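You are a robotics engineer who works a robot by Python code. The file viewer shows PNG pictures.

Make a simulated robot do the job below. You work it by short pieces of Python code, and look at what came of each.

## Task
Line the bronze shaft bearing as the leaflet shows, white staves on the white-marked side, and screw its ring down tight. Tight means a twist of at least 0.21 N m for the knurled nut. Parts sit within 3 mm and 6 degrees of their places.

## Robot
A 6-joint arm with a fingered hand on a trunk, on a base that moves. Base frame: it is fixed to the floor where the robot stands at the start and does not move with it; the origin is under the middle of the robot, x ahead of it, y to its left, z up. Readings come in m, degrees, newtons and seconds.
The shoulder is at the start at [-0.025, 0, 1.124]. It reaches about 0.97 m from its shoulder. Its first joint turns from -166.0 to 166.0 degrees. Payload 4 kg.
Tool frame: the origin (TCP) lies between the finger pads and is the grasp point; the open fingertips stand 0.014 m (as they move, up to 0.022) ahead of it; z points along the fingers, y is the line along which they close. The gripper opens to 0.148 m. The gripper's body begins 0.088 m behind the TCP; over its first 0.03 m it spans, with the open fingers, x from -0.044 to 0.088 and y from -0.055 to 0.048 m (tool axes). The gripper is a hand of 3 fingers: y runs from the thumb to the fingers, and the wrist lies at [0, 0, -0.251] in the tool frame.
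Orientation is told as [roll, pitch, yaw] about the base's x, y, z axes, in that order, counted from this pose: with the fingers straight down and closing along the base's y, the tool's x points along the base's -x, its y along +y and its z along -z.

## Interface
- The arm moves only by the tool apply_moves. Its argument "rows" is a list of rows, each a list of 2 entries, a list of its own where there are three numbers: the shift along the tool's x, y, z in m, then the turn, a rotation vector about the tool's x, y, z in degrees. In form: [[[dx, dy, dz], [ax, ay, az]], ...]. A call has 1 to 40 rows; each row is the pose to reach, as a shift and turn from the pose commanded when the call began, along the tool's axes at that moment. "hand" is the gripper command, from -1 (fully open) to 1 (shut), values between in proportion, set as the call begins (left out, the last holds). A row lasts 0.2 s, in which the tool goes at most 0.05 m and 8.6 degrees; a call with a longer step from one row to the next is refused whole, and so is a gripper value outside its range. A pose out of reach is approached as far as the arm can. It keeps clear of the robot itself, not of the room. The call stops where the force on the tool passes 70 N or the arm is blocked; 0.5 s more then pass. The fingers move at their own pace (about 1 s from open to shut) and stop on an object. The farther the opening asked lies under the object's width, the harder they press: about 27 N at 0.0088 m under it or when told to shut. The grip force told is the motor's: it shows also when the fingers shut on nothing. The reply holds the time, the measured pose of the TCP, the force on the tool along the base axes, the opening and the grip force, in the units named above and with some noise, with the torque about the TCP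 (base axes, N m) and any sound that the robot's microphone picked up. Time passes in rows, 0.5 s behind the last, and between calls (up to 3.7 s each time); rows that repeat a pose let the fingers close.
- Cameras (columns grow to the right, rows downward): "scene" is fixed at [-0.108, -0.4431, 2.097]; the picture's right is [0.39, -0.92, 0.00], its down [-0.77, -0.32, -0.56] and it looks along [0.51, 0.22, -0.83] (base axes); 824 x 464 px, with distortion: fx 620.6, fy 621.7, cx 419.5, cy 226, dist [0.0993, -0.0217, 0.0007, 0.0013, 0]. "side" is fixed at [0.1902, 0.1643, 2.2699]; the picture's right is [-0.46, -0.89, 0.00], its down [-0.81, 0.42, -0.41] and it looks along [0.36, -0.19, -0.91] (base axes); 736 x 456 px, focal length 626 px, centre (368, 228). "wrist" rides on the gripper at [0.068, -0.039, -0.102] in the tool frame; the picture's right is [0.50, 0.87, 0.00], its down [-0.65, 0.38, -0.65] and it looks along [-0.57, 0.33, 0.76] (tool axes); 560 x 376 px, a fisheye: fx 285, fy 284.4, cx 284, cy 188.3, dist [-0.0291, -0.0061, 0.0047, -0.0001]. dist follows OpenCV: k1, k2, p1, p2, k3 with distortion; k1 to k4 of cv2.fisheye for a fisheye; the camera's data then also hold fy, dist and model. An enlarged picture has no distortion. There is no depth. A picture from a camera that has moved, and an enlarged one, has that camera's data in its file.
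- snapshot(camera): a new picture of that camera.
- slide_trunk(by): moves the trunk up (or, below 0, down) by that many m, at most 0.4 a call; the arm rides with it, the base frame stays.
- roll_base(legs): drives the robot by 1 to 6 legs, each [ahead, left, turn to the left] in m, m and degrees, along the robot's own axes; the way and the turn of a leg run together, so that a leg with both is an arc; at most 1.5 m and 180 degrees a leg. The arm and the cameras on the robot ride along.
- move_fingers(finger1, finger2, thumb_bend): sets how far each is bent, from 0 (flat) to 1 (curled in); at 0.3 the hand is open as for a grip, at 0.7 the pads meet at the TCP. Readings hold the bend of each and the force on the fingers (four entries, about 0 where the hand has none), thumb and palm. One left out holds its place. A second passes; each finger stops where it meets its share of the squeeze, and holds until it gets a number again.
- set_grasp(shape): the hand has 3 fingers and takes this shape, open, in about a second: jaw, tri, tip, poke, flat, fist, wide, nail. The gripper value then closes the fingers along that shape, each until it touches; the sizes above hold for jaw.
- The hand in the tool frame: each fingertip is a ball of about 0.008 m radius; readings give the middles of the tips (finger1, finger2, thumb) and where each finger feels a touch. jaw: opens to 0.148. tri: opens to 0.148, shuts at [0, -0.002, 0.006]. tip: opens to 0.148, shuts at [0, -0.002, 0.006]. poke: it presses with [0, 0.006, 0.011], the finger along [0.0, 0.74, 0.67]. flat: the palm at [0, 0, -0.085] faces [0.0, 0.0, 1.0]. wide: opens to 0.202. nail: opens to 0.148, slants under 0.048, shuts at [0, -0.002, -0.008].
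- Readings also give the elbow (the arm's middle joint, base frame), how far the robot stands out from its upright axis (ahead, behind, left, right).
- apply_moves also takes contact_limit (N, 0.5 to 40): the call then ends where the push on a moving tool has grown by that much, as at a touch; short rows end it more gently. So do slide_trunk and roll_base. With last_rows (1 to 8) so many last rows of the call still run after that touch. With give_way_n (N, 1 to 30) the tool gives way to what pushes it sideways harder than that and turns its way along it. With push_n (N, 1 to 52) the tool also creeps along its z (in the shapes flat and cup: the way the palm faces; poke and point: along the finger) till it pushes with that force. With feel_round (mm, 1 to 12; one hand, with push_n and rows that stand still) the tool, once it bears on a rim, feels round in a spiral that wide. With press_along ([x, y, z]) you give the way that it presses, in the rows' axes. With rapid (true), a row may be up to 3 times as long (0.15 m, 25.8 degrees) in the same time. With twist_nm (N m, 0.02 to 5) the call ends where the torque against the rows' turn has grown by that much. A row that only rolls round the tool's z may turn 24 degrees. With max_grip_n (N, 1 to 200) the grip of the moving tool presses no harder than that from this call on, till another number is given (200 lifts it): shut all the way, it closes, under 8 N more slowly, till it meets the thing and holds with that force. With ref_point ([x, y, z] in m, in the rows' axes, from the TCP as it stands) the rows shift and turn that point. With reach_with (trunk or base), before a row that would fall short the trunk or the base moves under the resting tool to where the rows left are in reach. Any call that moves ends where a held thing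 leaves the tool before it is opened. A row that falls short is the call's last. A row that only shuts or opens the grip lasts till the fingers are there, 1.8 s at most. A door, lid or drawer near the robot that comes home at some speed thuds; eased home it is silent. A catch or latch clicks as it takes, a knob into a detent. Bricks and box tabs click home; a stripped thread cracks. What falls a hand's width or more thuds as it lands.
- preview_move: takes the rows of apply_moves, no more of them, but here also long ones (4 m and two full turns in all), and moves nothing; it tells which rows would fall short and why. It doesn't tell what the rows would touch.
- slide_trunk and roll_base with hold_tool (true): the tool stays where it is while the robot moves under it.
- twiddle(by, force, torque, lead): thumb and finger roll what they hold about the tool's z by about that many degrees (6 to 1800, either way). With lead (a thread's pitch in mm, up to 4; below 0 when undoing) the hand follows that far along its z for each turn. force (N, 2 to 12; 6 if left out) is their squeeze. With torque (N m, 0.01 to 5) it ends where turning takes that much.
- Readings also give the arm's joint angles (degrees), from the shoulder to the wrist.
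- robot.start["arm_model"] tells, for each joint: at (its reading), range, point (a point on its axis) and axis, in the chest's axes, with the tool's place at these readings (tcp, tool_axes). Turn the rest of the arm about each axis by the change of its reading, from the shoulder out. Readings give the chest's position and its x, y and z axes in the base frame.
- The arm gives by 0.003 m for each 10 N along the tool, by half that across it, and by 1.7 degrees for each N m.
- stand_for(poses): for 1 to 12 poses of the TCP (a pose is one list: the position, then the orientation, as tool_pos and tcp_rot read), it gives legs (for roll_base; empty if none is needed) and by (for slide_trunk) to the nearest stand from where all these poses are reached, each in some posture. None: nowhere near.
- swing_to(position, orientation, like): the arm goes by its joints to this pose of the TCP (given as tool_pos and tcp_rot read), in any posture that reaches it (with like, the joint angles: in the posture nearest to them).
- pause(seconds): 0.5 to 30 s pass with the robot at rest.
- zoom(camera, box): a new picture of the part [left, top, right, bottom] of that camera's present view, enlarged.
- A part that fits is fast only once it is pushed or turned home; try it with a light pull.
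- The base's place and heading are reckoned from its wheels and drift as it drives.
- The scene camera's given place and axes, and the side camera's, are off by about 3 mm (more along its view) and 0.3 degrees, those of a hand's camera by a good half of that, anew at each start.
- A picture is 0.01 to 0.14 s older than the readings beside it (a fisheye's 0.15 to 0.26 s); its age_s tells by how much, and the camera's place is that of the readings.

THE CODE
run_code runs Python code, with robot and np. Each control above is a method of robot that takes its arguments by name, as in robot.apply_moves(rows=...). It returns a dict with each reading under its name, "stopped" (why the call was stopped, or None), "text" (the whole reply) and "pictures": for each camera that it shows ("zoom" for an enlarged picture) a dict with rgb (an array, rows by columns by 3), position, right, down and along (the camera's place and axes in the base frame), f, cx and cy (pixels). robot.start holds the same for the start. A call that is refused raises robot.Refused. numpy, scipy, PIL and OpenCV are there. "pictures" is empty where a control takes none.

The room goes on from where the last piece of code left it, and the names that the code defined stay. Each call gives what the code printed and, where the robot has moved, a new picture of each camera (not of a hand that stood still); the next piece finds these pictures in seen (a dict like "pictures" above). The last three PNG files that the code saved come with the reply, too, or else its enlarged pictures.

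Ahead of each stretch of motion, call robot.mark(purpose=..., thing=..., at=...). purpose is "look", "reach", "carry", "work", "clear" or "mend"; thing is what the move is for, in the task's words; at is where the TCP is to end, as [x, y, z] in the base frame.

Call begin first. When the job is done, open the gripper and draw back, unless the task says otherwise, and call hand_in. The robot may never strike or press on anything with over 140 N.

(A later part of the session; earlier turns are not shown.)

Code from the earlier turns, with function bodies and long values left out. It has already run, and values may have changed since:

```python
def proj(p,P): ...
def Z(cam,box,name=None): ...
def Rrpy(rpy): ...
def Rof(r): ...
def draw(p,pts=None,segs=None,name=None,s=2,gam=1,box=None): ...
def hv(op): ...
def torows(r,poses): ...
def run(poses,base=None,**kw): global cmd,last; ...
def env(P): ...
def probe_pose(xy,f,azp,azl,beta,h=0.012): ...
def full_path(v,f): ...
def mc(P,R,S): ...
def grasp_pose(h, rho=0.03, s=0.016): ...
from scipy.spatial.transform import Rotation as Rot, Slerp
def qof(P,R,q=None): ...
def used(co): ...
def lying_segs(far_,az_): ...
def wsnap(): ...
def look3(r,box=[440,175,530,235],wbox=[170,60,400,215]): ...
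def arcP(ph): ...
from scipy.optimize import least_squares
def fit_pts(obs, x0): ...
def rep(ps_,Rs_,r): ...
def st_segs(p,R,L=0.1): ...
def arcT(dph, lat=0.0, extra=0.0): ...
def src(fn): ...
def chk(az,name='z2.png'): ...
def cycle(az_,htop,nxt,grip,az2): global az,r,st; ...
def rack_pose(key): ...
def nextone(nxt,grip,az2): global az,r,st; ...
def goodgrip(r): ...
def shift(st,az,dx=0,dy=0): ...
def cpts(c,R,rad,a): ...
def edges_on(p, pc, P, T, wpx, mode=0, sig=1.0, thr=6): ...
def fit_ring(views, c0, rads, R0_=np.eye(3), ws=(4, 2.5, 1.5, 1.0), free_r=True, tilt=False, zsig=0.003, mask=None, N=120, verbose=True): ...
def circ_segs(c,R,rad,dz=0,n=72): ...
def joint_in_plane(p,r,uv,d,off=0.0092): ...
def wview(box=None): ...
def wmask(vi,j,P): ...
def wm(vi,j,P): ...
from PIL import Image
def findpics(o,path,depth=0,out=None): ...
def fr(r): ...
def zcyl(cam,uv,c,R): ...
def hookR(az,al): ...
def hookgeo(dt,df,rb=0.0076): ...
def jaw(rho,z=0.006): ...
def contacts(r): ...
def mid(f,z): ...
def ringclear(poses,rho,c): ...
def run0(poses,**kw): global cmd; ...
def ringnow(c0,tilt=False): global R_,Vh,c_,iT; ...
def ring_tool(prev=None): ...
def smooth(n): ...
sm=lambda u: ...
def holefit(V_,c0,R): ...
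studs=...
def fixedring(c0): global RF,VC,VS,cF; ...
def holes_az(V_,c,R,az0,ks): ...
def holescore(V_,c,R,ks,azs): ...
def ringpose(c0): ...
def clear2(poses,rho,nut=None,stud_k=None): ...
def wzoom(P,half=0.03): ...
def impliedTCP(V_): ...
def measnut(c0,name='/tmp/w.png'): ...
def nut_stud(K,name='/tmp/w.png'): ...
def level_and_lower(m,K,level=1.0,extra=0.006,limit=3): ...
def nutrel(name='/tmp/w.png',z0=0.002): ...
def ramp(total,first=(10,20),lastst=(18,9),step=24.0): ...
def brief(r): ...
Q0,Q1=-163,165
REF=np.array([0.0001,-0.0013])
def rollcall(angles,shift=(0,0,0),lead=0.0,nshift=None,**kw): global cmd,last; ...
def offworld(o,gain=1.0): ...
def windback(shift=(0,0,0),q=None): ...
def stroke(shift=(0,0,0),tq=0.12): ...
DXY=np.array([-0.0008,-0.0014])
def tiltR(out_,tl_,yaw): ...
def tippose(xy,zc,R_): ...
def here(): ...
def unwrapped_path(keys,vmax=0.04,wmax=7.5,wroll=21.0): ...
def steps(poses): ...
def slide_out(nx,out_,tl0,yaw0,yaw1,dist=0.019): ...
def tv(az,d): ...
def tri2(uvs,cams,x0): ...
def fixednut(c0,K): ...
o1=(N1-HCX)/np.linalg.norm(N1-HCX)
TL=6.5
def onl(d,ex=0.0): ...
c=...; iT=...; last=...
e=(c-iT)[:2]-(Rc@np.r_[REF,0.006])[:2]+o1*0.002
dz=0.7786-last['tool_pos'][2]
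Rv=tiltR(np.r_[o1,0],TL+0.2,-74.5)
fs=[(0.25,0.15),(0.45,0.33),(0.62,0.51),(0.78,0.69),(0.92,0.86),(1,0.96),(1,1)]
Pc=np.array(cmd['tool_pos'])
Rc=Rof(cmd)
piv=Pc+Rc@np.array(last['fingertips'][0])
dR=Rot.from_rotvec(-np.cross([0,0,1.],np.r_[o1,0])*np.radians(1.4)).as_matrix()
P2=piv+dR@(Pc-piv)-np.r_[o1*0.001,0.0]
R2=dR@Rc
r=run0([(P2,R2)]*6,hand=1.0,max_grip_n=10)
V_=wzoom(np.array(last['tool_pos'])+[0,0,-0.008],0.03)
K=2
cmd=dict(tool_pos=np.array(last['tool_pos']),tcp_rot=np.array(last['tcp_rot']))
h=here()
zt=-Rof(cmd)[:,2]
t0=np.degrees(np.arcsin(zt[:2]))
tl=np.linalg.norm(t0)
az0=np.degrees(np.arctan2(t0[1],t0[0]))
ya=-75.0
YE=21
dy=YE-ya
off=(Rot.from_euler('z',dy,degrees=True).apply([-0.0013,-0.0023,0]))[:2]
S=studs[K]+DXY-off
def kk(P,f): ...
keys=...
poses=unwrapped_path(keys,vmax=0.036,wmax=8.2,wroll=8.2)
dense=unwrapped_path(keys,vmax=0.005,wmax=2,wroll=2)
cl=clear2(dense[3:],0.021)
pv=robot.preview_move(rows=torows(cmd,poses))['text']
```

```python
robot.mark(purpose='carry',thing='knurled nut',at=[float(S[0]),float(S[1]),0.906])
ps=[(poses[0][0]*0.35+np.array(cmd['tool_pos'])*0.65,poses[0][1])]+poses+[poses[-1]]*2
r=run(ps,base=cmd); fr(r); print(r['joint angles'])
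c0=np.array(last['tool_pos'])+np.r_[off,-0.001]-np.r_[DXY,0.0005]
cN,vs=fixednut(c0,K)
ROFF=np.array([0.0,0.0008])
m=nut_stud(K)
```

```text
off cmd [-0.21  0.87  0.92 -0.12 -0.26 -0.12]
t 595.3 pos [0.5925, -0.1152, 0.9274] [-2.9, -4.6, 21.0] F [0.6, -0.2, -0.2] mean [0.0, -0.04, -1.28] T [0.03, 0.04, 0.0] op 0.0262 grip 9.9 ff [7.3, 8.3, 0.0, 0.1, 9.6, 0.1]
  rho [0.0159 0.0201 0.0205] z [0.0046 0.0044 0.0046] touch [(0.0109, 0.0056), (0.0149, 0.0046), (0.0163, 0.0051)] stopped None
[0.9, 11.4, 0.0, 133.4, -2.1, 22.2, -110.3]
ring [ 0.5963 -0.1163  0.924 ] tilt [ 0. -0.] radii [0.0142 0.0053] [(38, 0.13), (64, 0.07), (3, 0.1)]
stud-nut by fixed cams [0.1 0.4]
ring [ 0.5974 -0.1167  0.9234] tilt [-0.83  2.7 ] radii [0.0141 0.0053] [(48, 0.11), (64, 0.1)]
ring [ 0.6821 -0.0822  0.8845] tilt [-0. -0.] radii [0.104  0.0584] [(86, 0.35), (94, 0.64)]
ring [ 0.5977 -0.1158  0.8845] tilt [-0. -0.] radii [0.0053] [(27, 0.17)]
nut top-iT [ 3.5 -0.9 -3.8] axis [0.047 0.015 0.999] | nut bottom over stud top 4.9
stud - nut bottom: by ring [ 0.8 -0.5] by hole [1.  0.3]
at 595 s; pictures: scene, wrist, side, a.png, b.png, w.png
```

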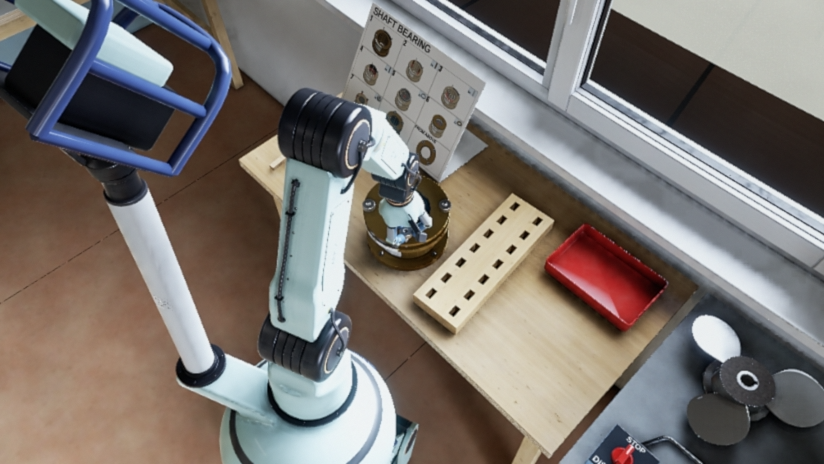

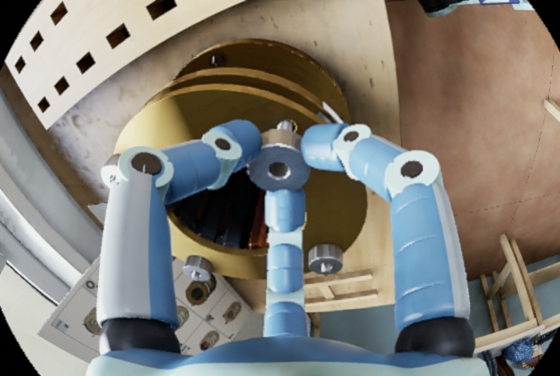

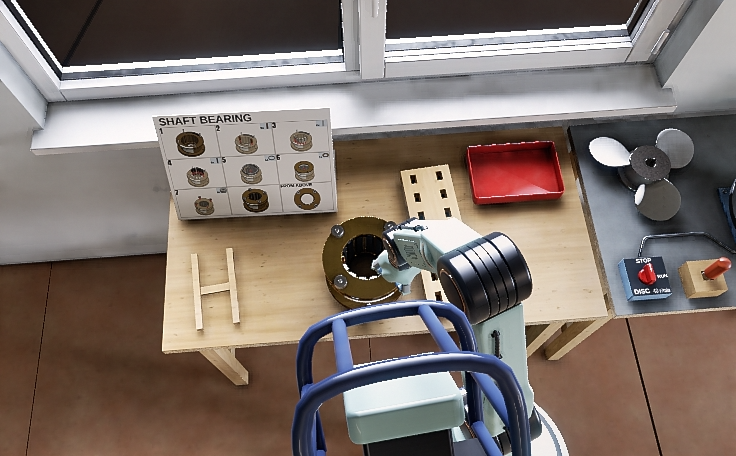

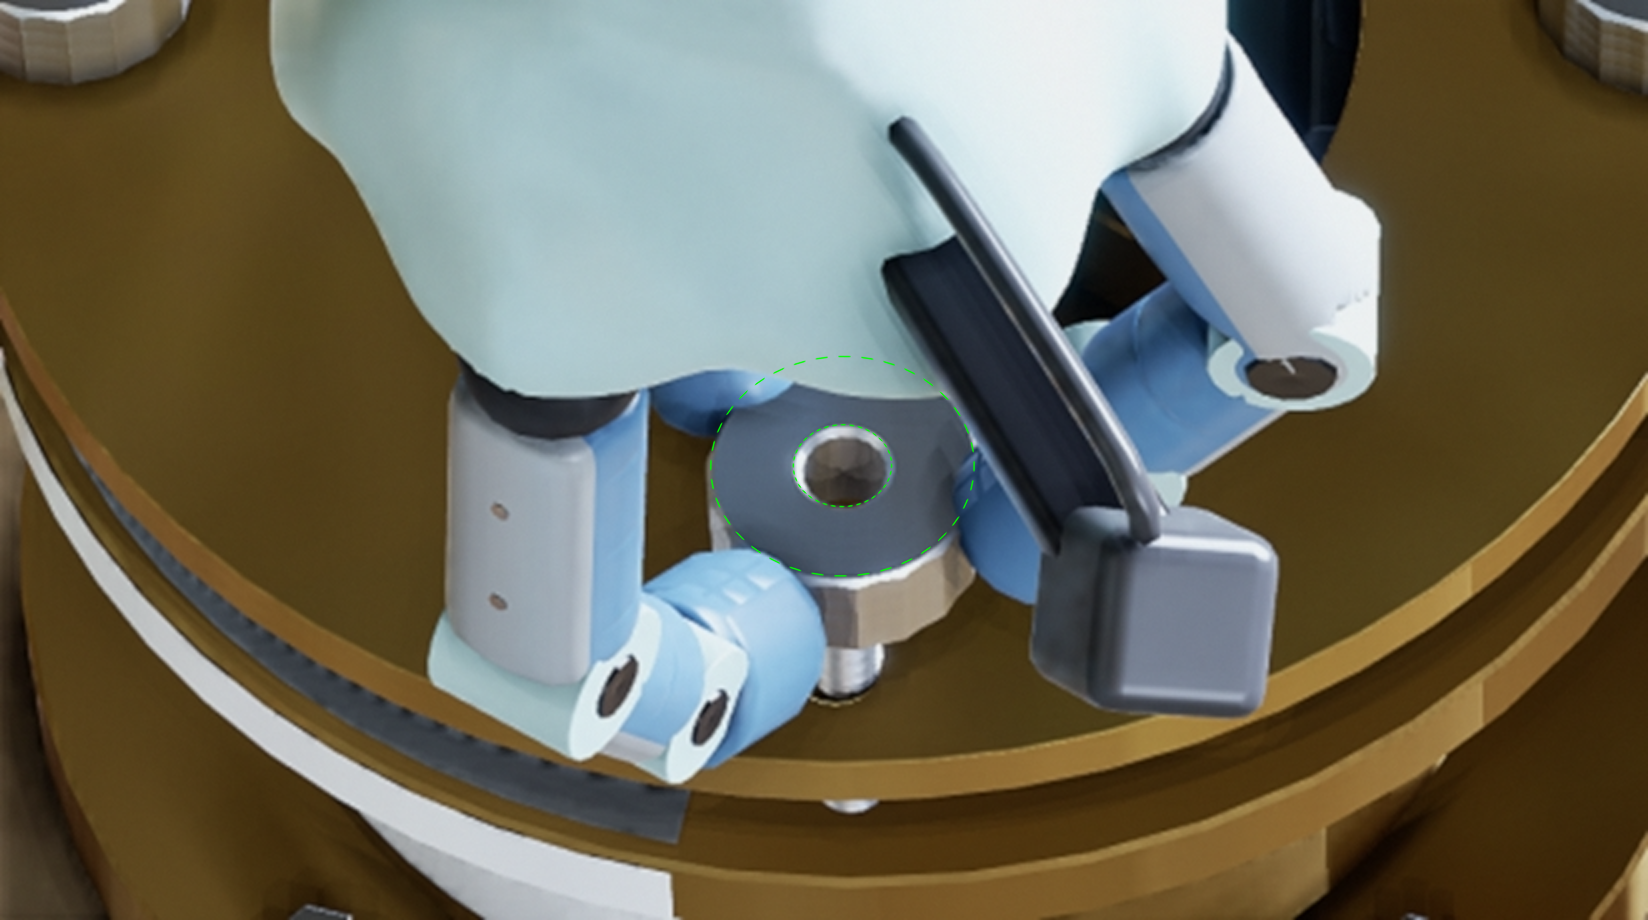

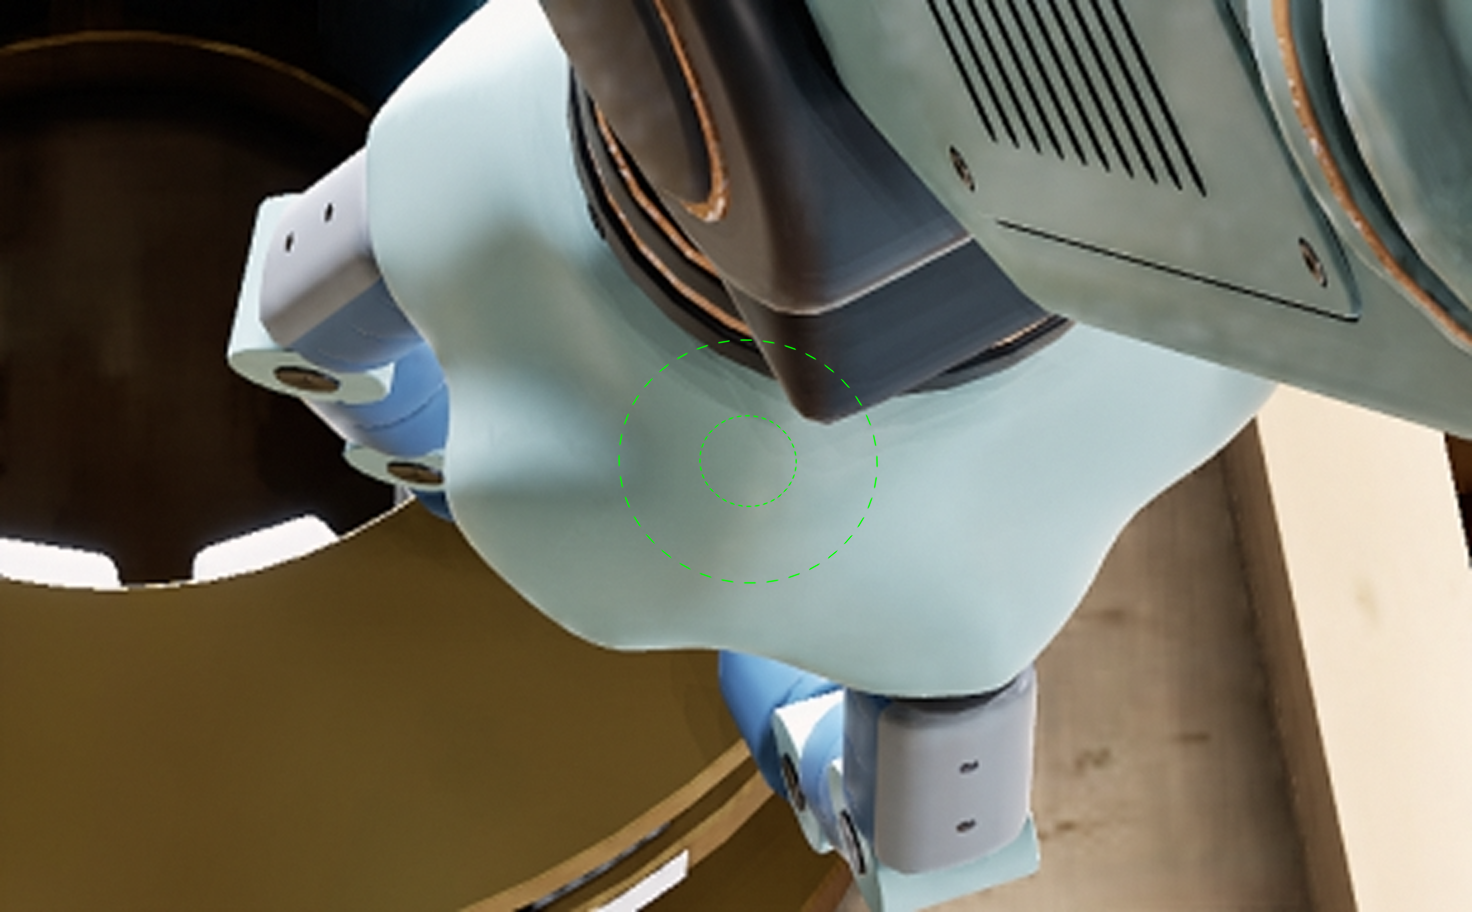

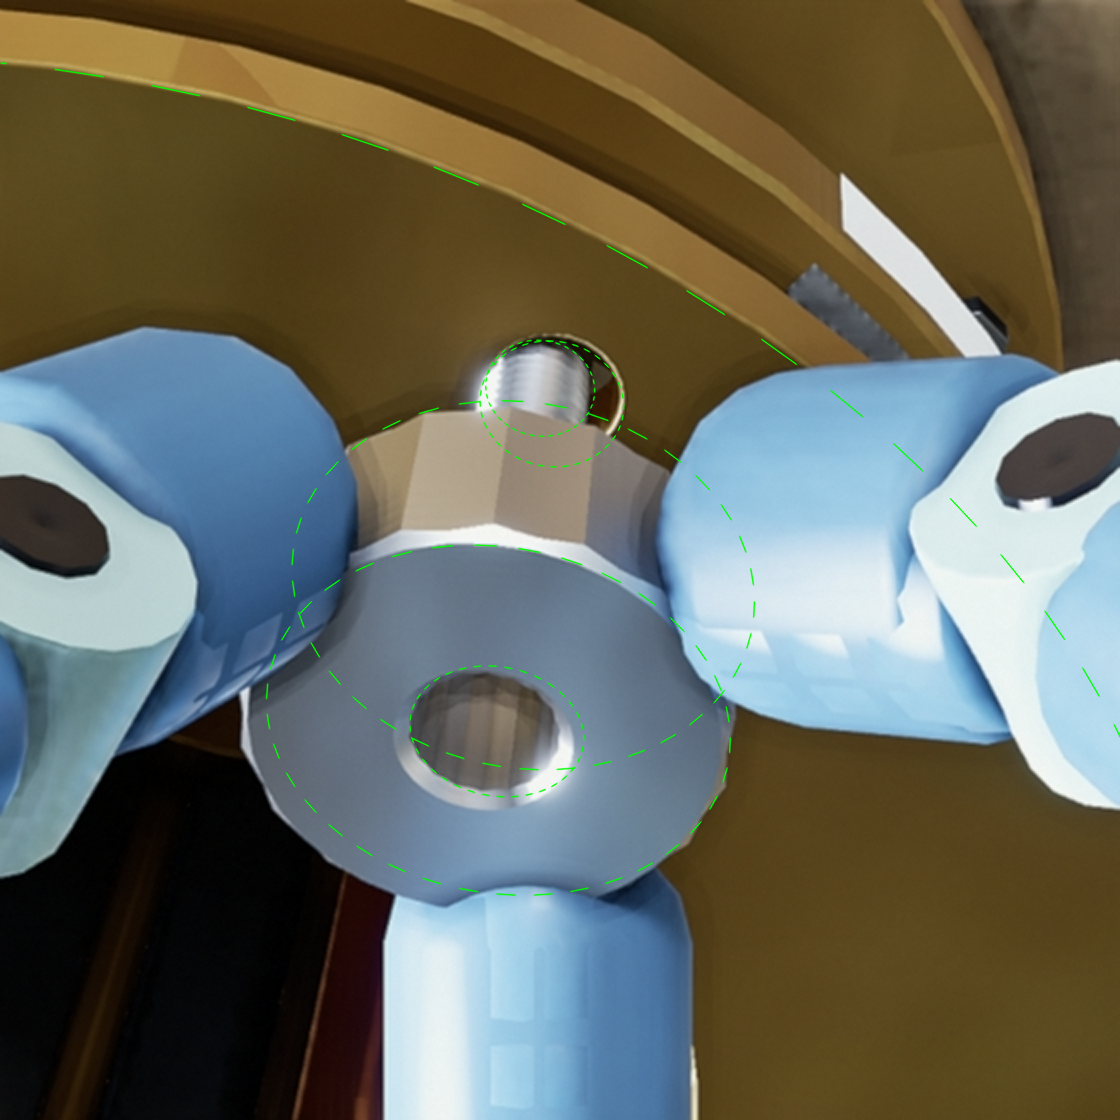

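```python
V_=wzoom(np.array(cmd['tool_pos'])+[0,0,-0.014],0.033); iT=impliedTCP(V_); cam=V_[1]
def onplane(cam,uv,z,x0):
    s=least_squares(lambda x: proj(cam,np.r_[x,z][None])[0]-uv,np.array(x0[:2]),x_scale=0.001); return np.r_[s.x,z]
c0=onplane(cam,np.array([485,738])/2,iT[2]-0.001,iT)
cn,_,_=fit_ring([V_],c0,[(0.0141,0),(0.0053,0)],free_r=False,tilt=False,zsig=0.003,ws=(0.6,0.4,0.3),N=96)
cn2,Rn2,_=fit_ring([V_],cn,[(0.0141,0),(0.0053,0)],free_r=False,tilt=True,zsig=0.003,ws=(0.5,0.35,0.3),N=96)
print('nut-iT',((cn-iT)*1000).round(1))
sb=onplane(cam,np.array([539,391])/2,0.8850,iT)
print('stud base',sb,'stud-nut',((sb-cn)[:2]*1000).round(1), 'nut top above ring',cn[2]-0.8850)
for z in (0.9245,0.9255,0.9265):
    uv=proj(vs[0][1],cN[None])[0]; print(z,'scene',((studs[2]-onplane(vs[0][1],uv,z,cN)[:2])*1000).round(1),'wrist',((sb-onplane(cam,proj(cam,cn[None])[0],z+0.0002,cn))[:2]*1000).round(1))
draw(cam,segs=circ_segs(cn,np.eye(3),0.0141)+circ_segs(cn,np.eye(3),0.0053)+circ_segs(cn-[0,0,0.0129],np.eye(3),0.015)+circ_segs(sb,np.eye(3),0.004)+circ_segs(sb+[0,0,0.005],np.eye(3),0.004),name='/tmp/w.png')
```

```text
ring [ 0.5966 -0.1186  0.9267] tilt [-0.  0.] radii [0.0141 0.0053] [(77, 0.06), (83, 0.03)]
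ring [ 0.5961 -0.119   0.9275] tilt [-1.4   0.12] radii [0.0141 0.0053] [(74, 0.06), (83, 0.02)]
nut-iT [ 2.6 -2.8 -0.6]
stud base [ 0.5975 -0.1175  0.885 ] stud-nut [0.9 1. ] nut top above ring 0.041651452359223184
0.9245 scene [0.4 0.6] wrist [-0.3 -0.1]
0.9255 scene [1.  0.9] wrist [0.3 0.5]
0.9265 scene [1.6 1.1] wrist [0.9 1.1]
at 595 s; pictures: w.png
```

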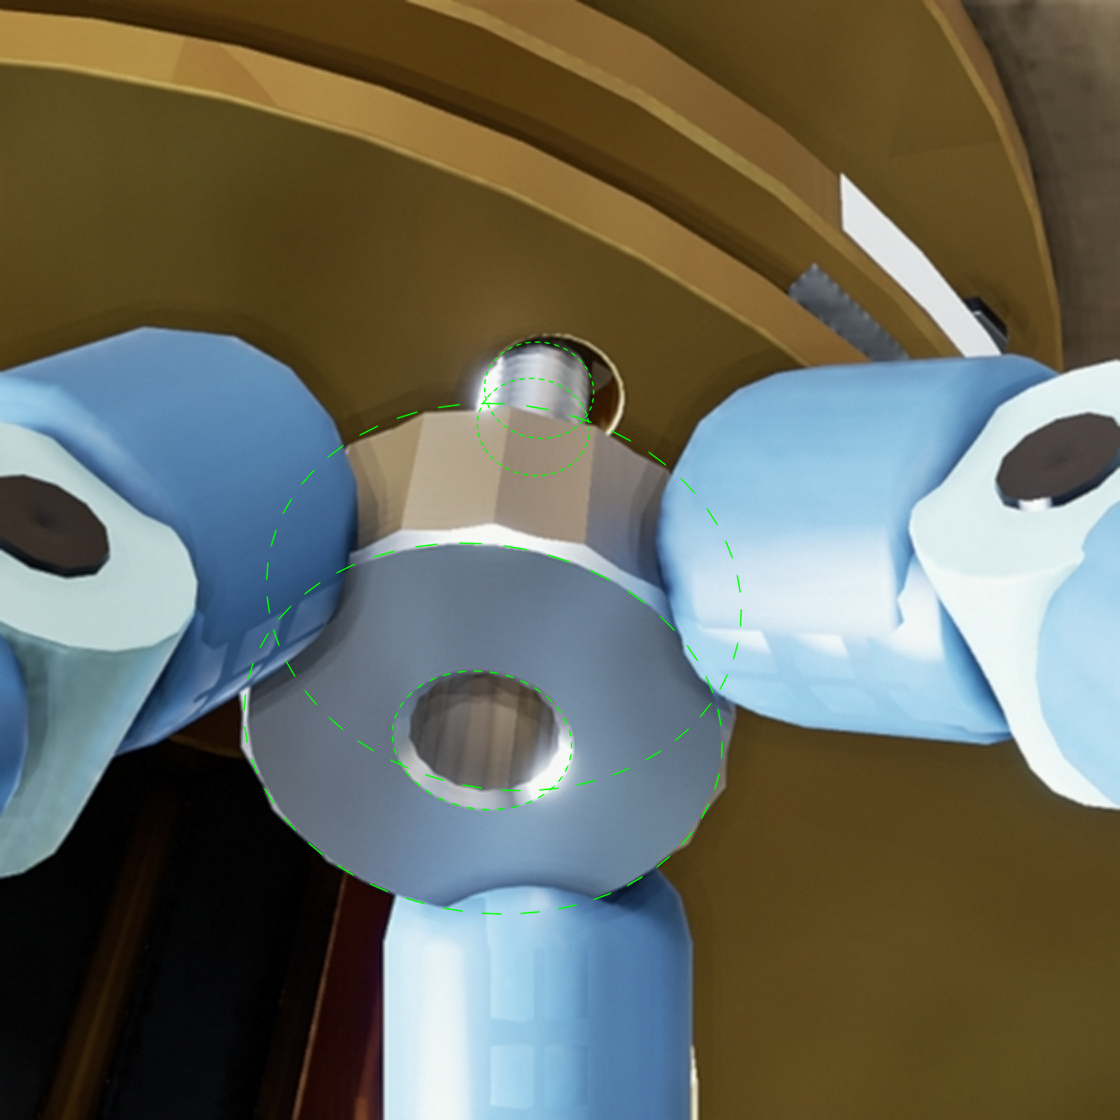

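```python
P1=np.array(cmd['tool_pos'])+[0.0009,0.0009,0]; R1=Rof(cmd); z0=last['tool_pos'][2]
zs=list(np.arange(0.002,z0-0.9035,0.003))+[z0-0.9025]
poses=[(P1-[0,0,d],R1) for d in zs]
r=run(poses,base=cmd,contact_limit=4); fr(r); print(cmd)
V_=wzoom(np.array(last['tool_pos'])+[0,0,-0.008],0.03); Image.fromarray(V_[0]['rgb']).save('/tmp/w.png')
```

```text
STOPPED stopped in row 9: the force on the tool changed by as much as was asked; the commanded pose now lies on the row's line, as far along as the tool got
off cmd [-0.38 -0.16 -0.   -0.16 -0.35 -0.21]
t 597.7 pos [0.5932, -0.1152, 0.9071] [-3.0, -4.7, 20.9] F [0.2, -0.8, 0.8] mean None T [-0.01, 0.0, 0.0] op 0.0261 grip 9.9 ff [7.5, 8.3, 0.0, 0.0, 10.6, 0.0]
  rho [0.0159 0.0201 0.0212] z [0.0046 0.0044 0.0062] touch [(0.0106, 0.0061), (0.0144, 0.0055), (0.0164, 0.0048)] stopped stopped in row 9: the force on the tool changed by as much as was asked; the commanded pose now lies on the row's line, as far along as the tool got
{'tool_pos': array([ 0.5935, -0.1151,  0.9071]), 'tcp_rot': array([-2.7694, -4.4703, 21.0598])}
at 598 s; pictures: scene, wrist, side, w.png
```

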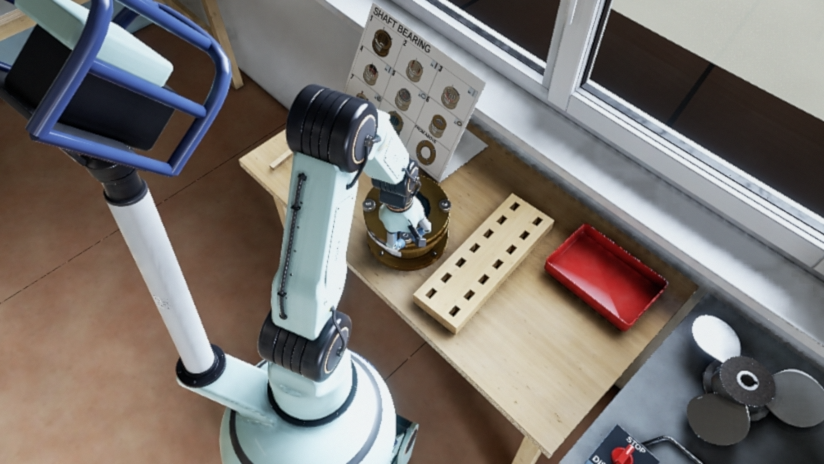

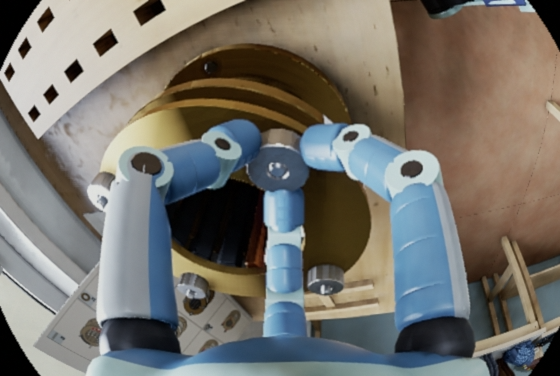

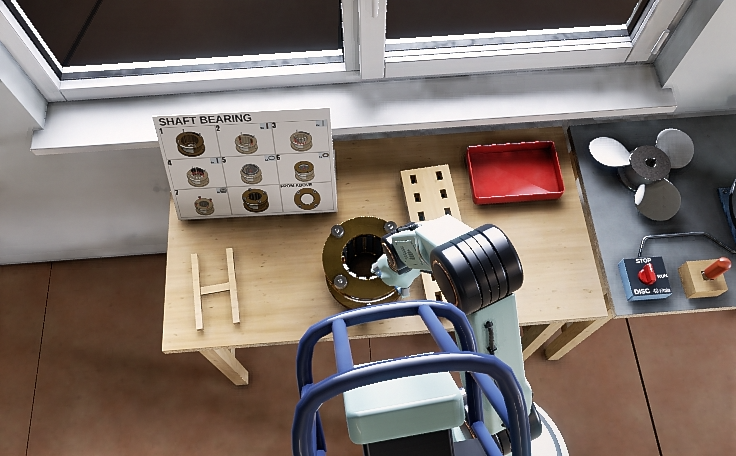

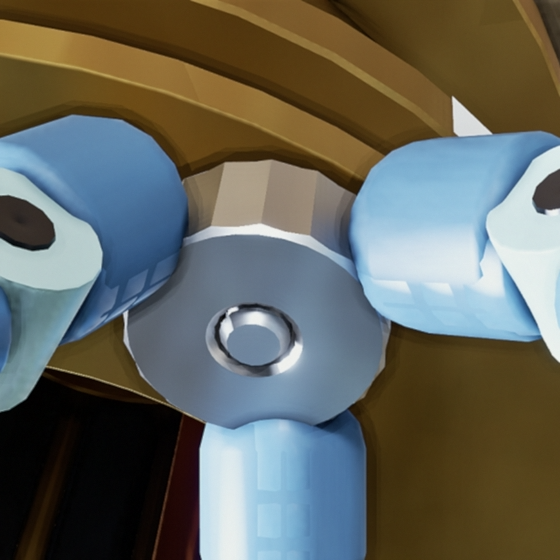

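```python
robot.mark(purpose='work',thing='knurled nut',at=[0.5955,-0.117,0.902])
Pc=np.array(cmd['tool_pos']); Rc=Rof(cmd)
Pt=Pc+[0.002,-0.0016,0.0012]; Rt_=Rrpy([0,0,40])
sl=Slerp([0,1],Rot.from_matrix([Rc,Rt_]))
poses=[(Pc,Rc)]+[(Pc+(Pt-Pc)*f,sl(f).as_matrix()) for f in (0.33,0.7,1.0)]
r=run0(poses,hand=hv(0.037)); fr(r); print(r['joint angles'])
o=nutrel(z0=0.003,name='/tmp/a.png'); sh=offworld(o,0.8); print(sh)
pv=robot.preview_move(rows=[[[0,0,0],[0,0,float(a)]] for a in ramp(Q1-last['joint angles'][6])])['text']; print(pv[:200])
if np.linalg.norm(sh)<0.0025 and pv.startswith('every'):
    sh[2]=np.clip(0.908-last['tool_pos'][2],-0.001,0.001)
    r,a_=stroke(sh); brief(r); tot=a_
    o=nutrel(z0=0.003)
```

```text
off cmd [-1.42 -0.44 -1.1   0.   -0.    0.2 ]
t 599.7 pos [0.5941, -0.1171, 0.9072] [0.0, 0.0, 40.2] F [-0.2, -0.1, 0.2] mean None T [-0.02, 0.01, 0.01] op 0.0371 grip 0.1 ff [0.0, 0.1, 0.0, 0.0, 0.0, 0.0]
  rho [0.0262 0.0263 0.0255] z [0.0056 0.0063 0.0054] touch [] stopped None
[1.6, 16.5, 0.0, 129.2, 0.6, 26.6, -132.6]
nut top in tool mm [-0.9 -2.1  1.9] world [ 0.5976 -0.1177  0.9064]
[0.001 0.    0.   ]
every row is in reach
fingertips at the last pose, as now bent (base frame): [[0.587, -0.142, 0.901], [0.577, -0.097, 0.901], [0.62, -0.111, 0.901]]
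t 603.3 pos [0.5963, -0.1179, 0.907] q7 165.4 F [2.0, -5.1, -0.5] Tz 0.01 op 0.0237 ff [9.0, 7.9, 9.4]  
nut top in tool mm [ 0.1 -1.8  2.1] world [ 0.5983 -0.1163  0.9059]
at 603 s; pictures: scene, wrist, side, a.png, w.png
```

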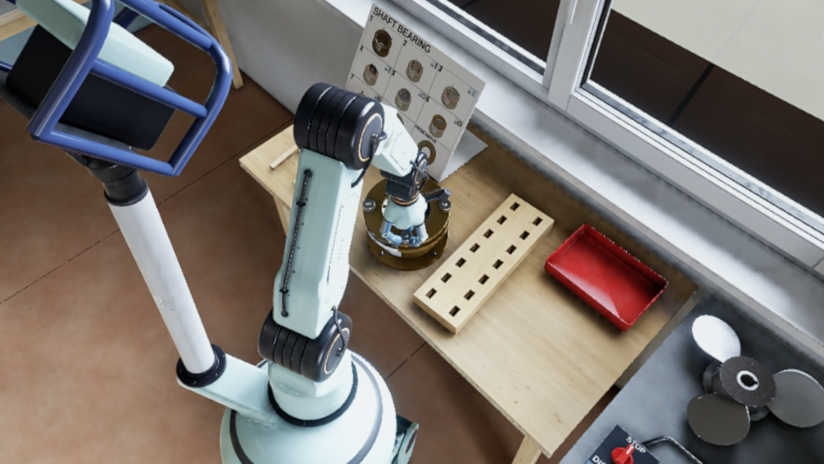

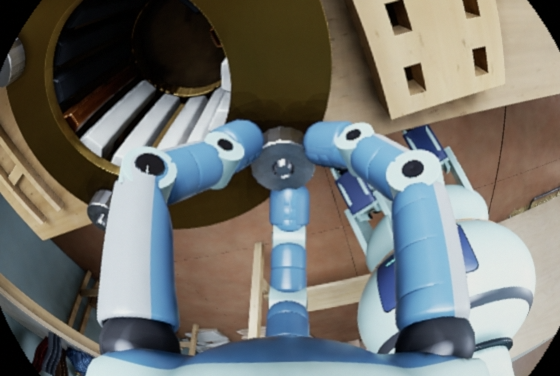

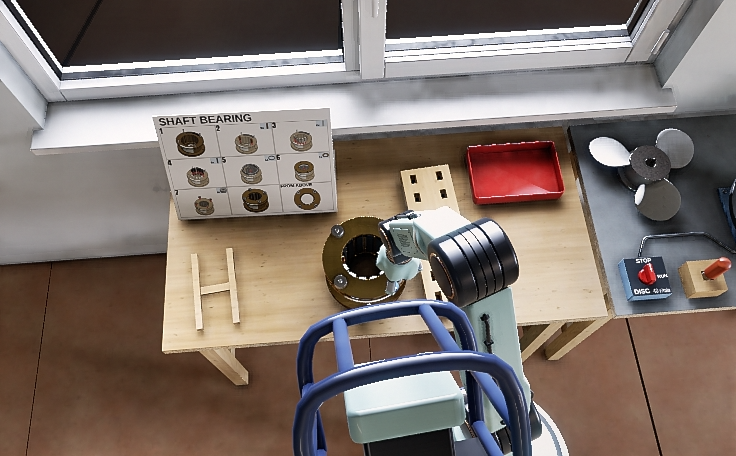

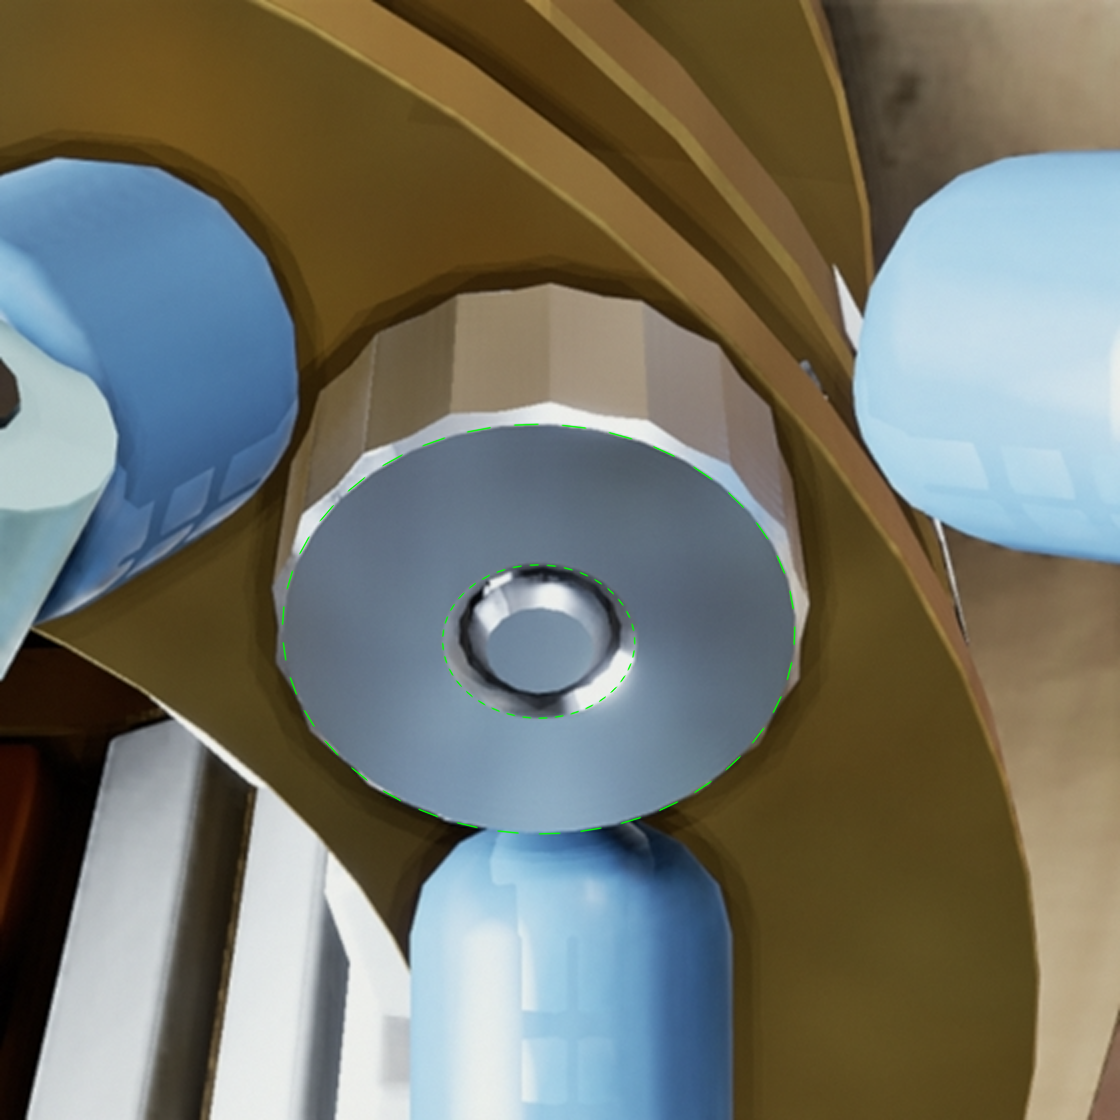

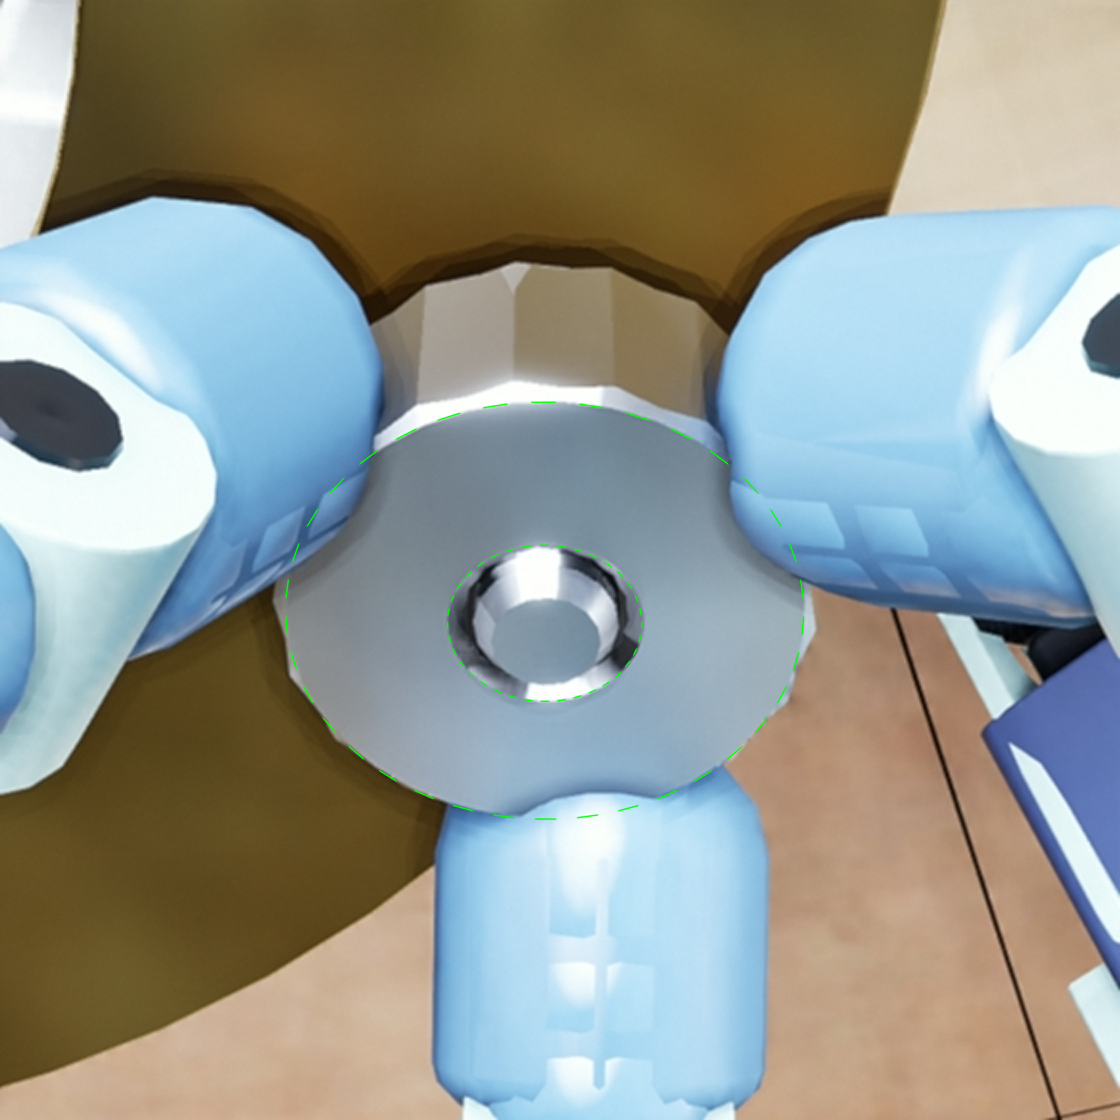

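```python
for i in range(5):
    r,_=windback(shift=(0,-0.0005,0) if i==0 else (0,0,0)); brief(r)
    o=nutrel(z0=0.003); sh=offworld(o,0.7)
    if np.linalg.norm(sh)>0.0025: print('large offset',sh); break
    sh[2]=np.clip(max(0.9022+0.00114,0.9080-0.00125*tot/360)-last['tool_pos'][2],-0.0007,0.0007)
    r,a_=stroke(sh); brief(r); tot+=a_; print('total',tot)
    if r['stopped'] or tot>1590: break
o=nutrel(z0=0.003)
```

```text
t 608.2 pos [0.5958, -0.1163, 0.9068] q7 -163.8 F [-0.1, 0.0, -1.0] Tz -0.02 op 0.0378 ff [0.1, 0.1, 0.1]  
nut top in tool mm [-0.  -1.9  2.2] world [ 0.5984 -0.1177  0.9058]
t 612.4 pos [0.5955, -0.1176, 0.9062] q7 165.0 F [0.4, -1.5, -0.6] Tz -0.02 op 0.0244 ff [7.7, 9.0, 10.8]  
total 626.4000000000001
t 616.8 pos [0.5964, -0.1168, 0.9061] q7 -162.8 F [-0.1, 0.2, -0.4] Tz 0.0 op 0.0384 ff [0.0, 0.1, 0.0]  
nut top in tool mm [ 0.6 -1.6  2.8] world [ 0.5982 -0.1183  0.9043]
t 621.1 pos [0.5966, -0.1177, 0.904] q7 164.2 F [1.7, -2.0, -0.4] Tz 0.04 op 0.0261 ff [8.1, 9.5, 8.3]  
total 954.2
t 625.5 pos [0.5959, -0.1171, 0.9041] q7 -161.9 F [0.7, -0.4, 0.4] Tz 0.0 op 0.0368 ff [0.1, 0.0, 0.1]  
nut top in tool mm [ 0.  -1.   2.1] world [ 0.598  -0.118   0.9036]
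t 629.7 pos [0.597, -0.1175, 0.9035] q7 164.4 F [2.5, -2.6, -0.2] Tz 0.04 op 0.0246 ff [8.7, 10.0, 8.5]  
total 1281.1000000000001
t 634.1 pos [0.5967, -0.1171, 0.9041] q7 -163.2 F [-0.9, 0.2, -0.3] Tz 0.0 op 0.037 ff [0.1, 0.0, 0.0]  
nut top in tool mm [ 0.4 -1.8  2.3] world [ 0.5984 -0.1185  0.9029]
t 638.1 pos [0.601, -0.1186, 0.902] q7 113.1 F [5.4, -2.6, 1.1] Tz 0.15 op 0.0243 ff [9.7, 14.5, 7.7] stopped in row 16: the torque grew by the amount asked; the commanded pose is now the measured one 
total 1557.4
nut top in tool mm [-2.3 -1.   1.8] world [ 0.5955 -0.1159  0.9018]
at 638 s; pictures: scene, wrist, side, w.png
```

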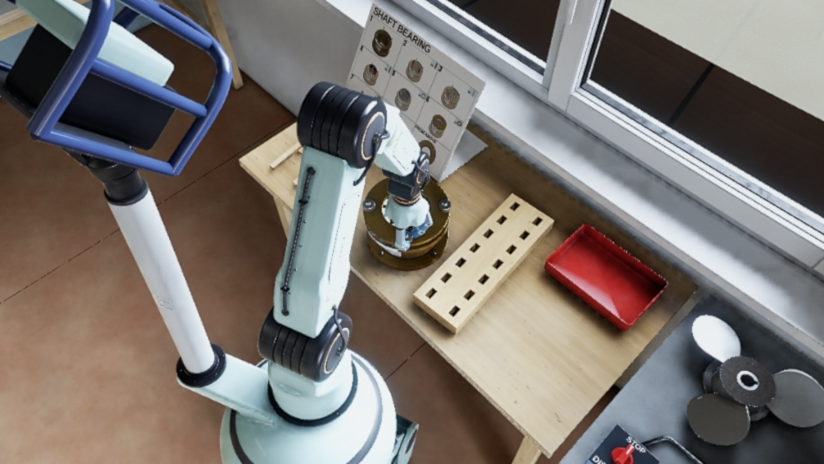

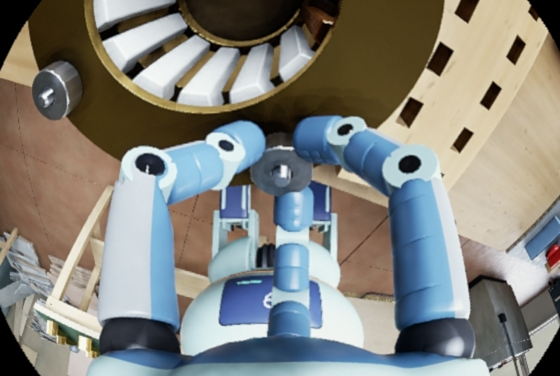

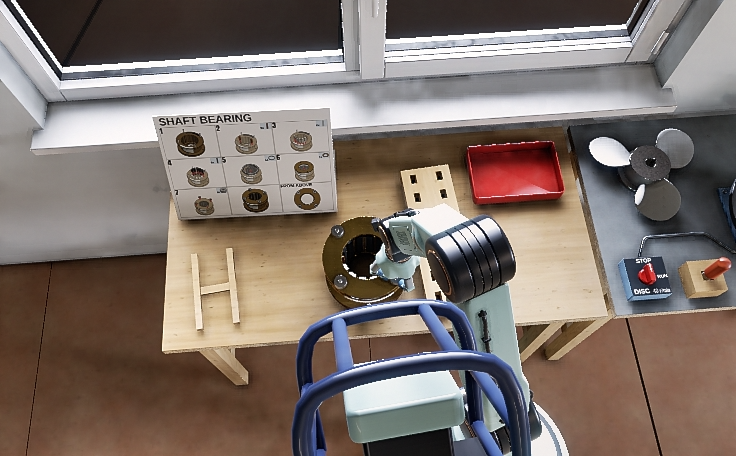

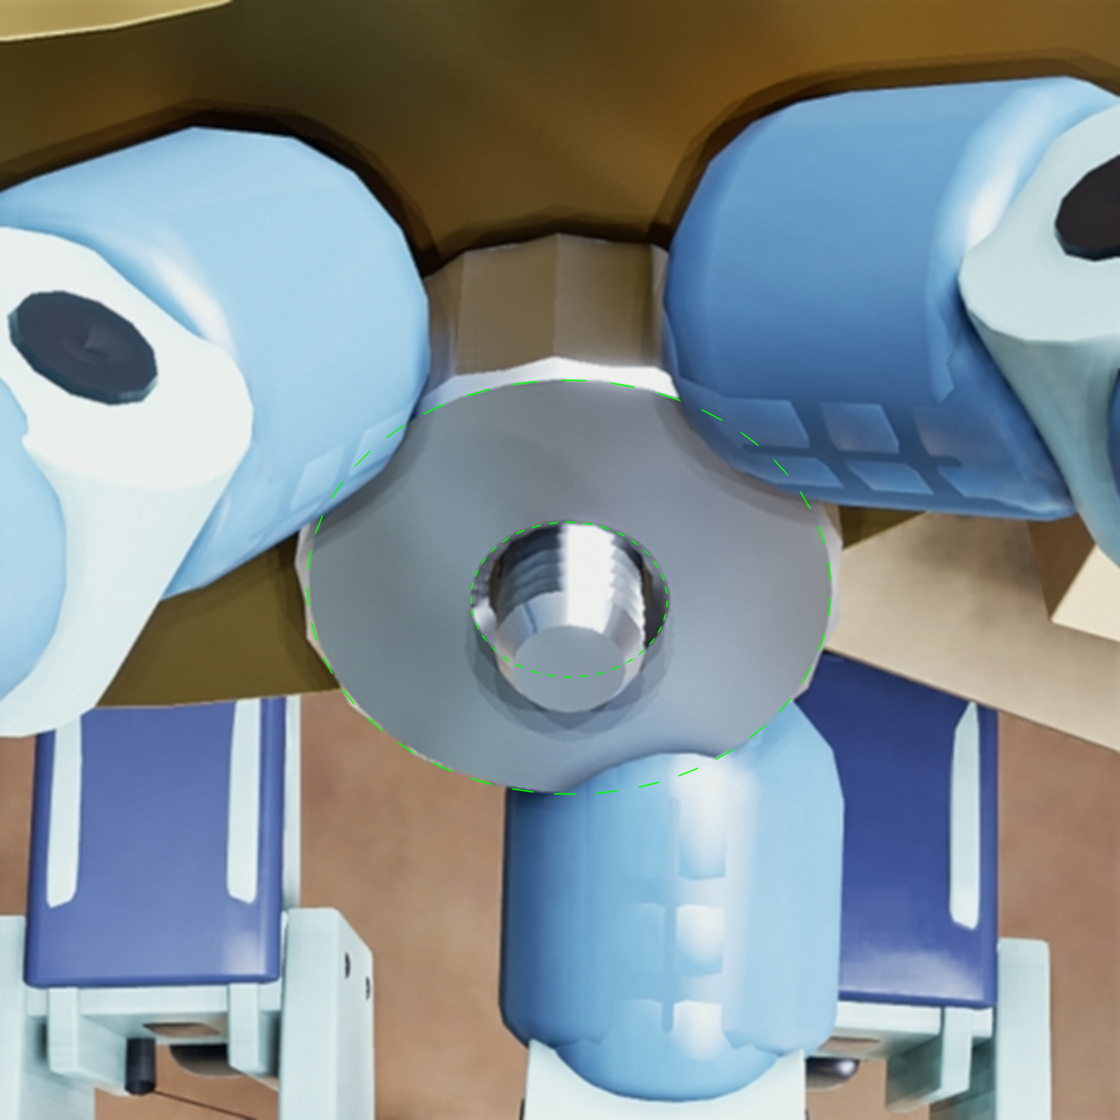

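```python
cmd=dict(tool_pos=np.array(last['tool_pos']),tcp_rot=np.array([0,0,last['tcp_rot'][2]]))
r,_=rollcall([0,-8,-16],shift=(-0.0028,0.0008,0.0003),hand=hv(0.038)); brief(r)
o=nutrel(z0=0.003,name='/tmp/a.png'); sh=offworld(o,0.9); print(sh)
if np.linalg.norm(sh)<0.003:
    sh[2]=np.clip(0.9022-last['tool_pos'][2],-0.001,0.001)
    r,_=rollcall([0,0],shift=sh,nshift=1,hand=1.0,max_grip_n=22); fr(r)
    r,a_=rollcall(list(np.arange(4,65,4.0)),twist_nm=0.28); brief(r); print('turned',a_)
    r=robot.pause(seconds=0.5); last=r; fr(r); print(r.get('sound'))
    o=nutrel(z0=0.003)
```

```text
t 639.1 pos [0.595, -0.1163, 0.9035] q7 98.0 F [0.6, -0.7, 0.3] Tz 0.01 op 0.0396 ff [0.0, 0.1, 0.0]  
nut top in tool mm [ 2.8 -1.8  1.7] world [ 0.6013 -0.1165  0.9006]
[0.0025 0.     0.    ]
t 640.0 pos [0.5974, -0.1165, 0.9014] [-0.1, 0.0, 169.6] F [-0.4, -0.4, 0.2] mean None T [-0.03, 0.03, -0.01] op 0.0216 grip 11.8 ff [0.6, 0.2, 0.0, 0.0, 0.1, 0.0]
  rho [0.0196 0.0207 0.0206] z [0.0074 0.0058 0.007 ] touch [(0.0141, 0.0066), None, None] stopped None
t 641.7 pos [0.5974, -0.1149, 0.9012] q7 113.7 F [-0.2, 0.7, 0.2] Tz 0.32 op 0.0196 ff [22.9, 21.1, 21.2] stopped in row 5: the torque grew by the amount asked; the commanded pose is now the measured one 
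turned 16.10000000000001
t 642.2 pos [0.5976, -0.115, 0.9012] [-0.1, -0.3, 153.5] F [1.0, -0.1, -0.1] mean [1.24, 0.77, 0.17] T [-0.04, 0.07, 0.39] op 0.0196 grip 21.7 ff [24.7, 23.4, 0.0, 0.0, 21.3, 0.0]
  rho [0.0188 0.0168 0.0155] z [0.005  0.0052 0.0059] touch [(0.0155, 0.005), (0.0137, 0.0075), (0.0127, 0.0052)] stopped None
None
nut top in tool mm [ 1.5 -0.3  0.6] world [ 0.6021 -0.1181  0.9007]
at 642 s; pictures: scene, wrist, side, a.png, w.png
```

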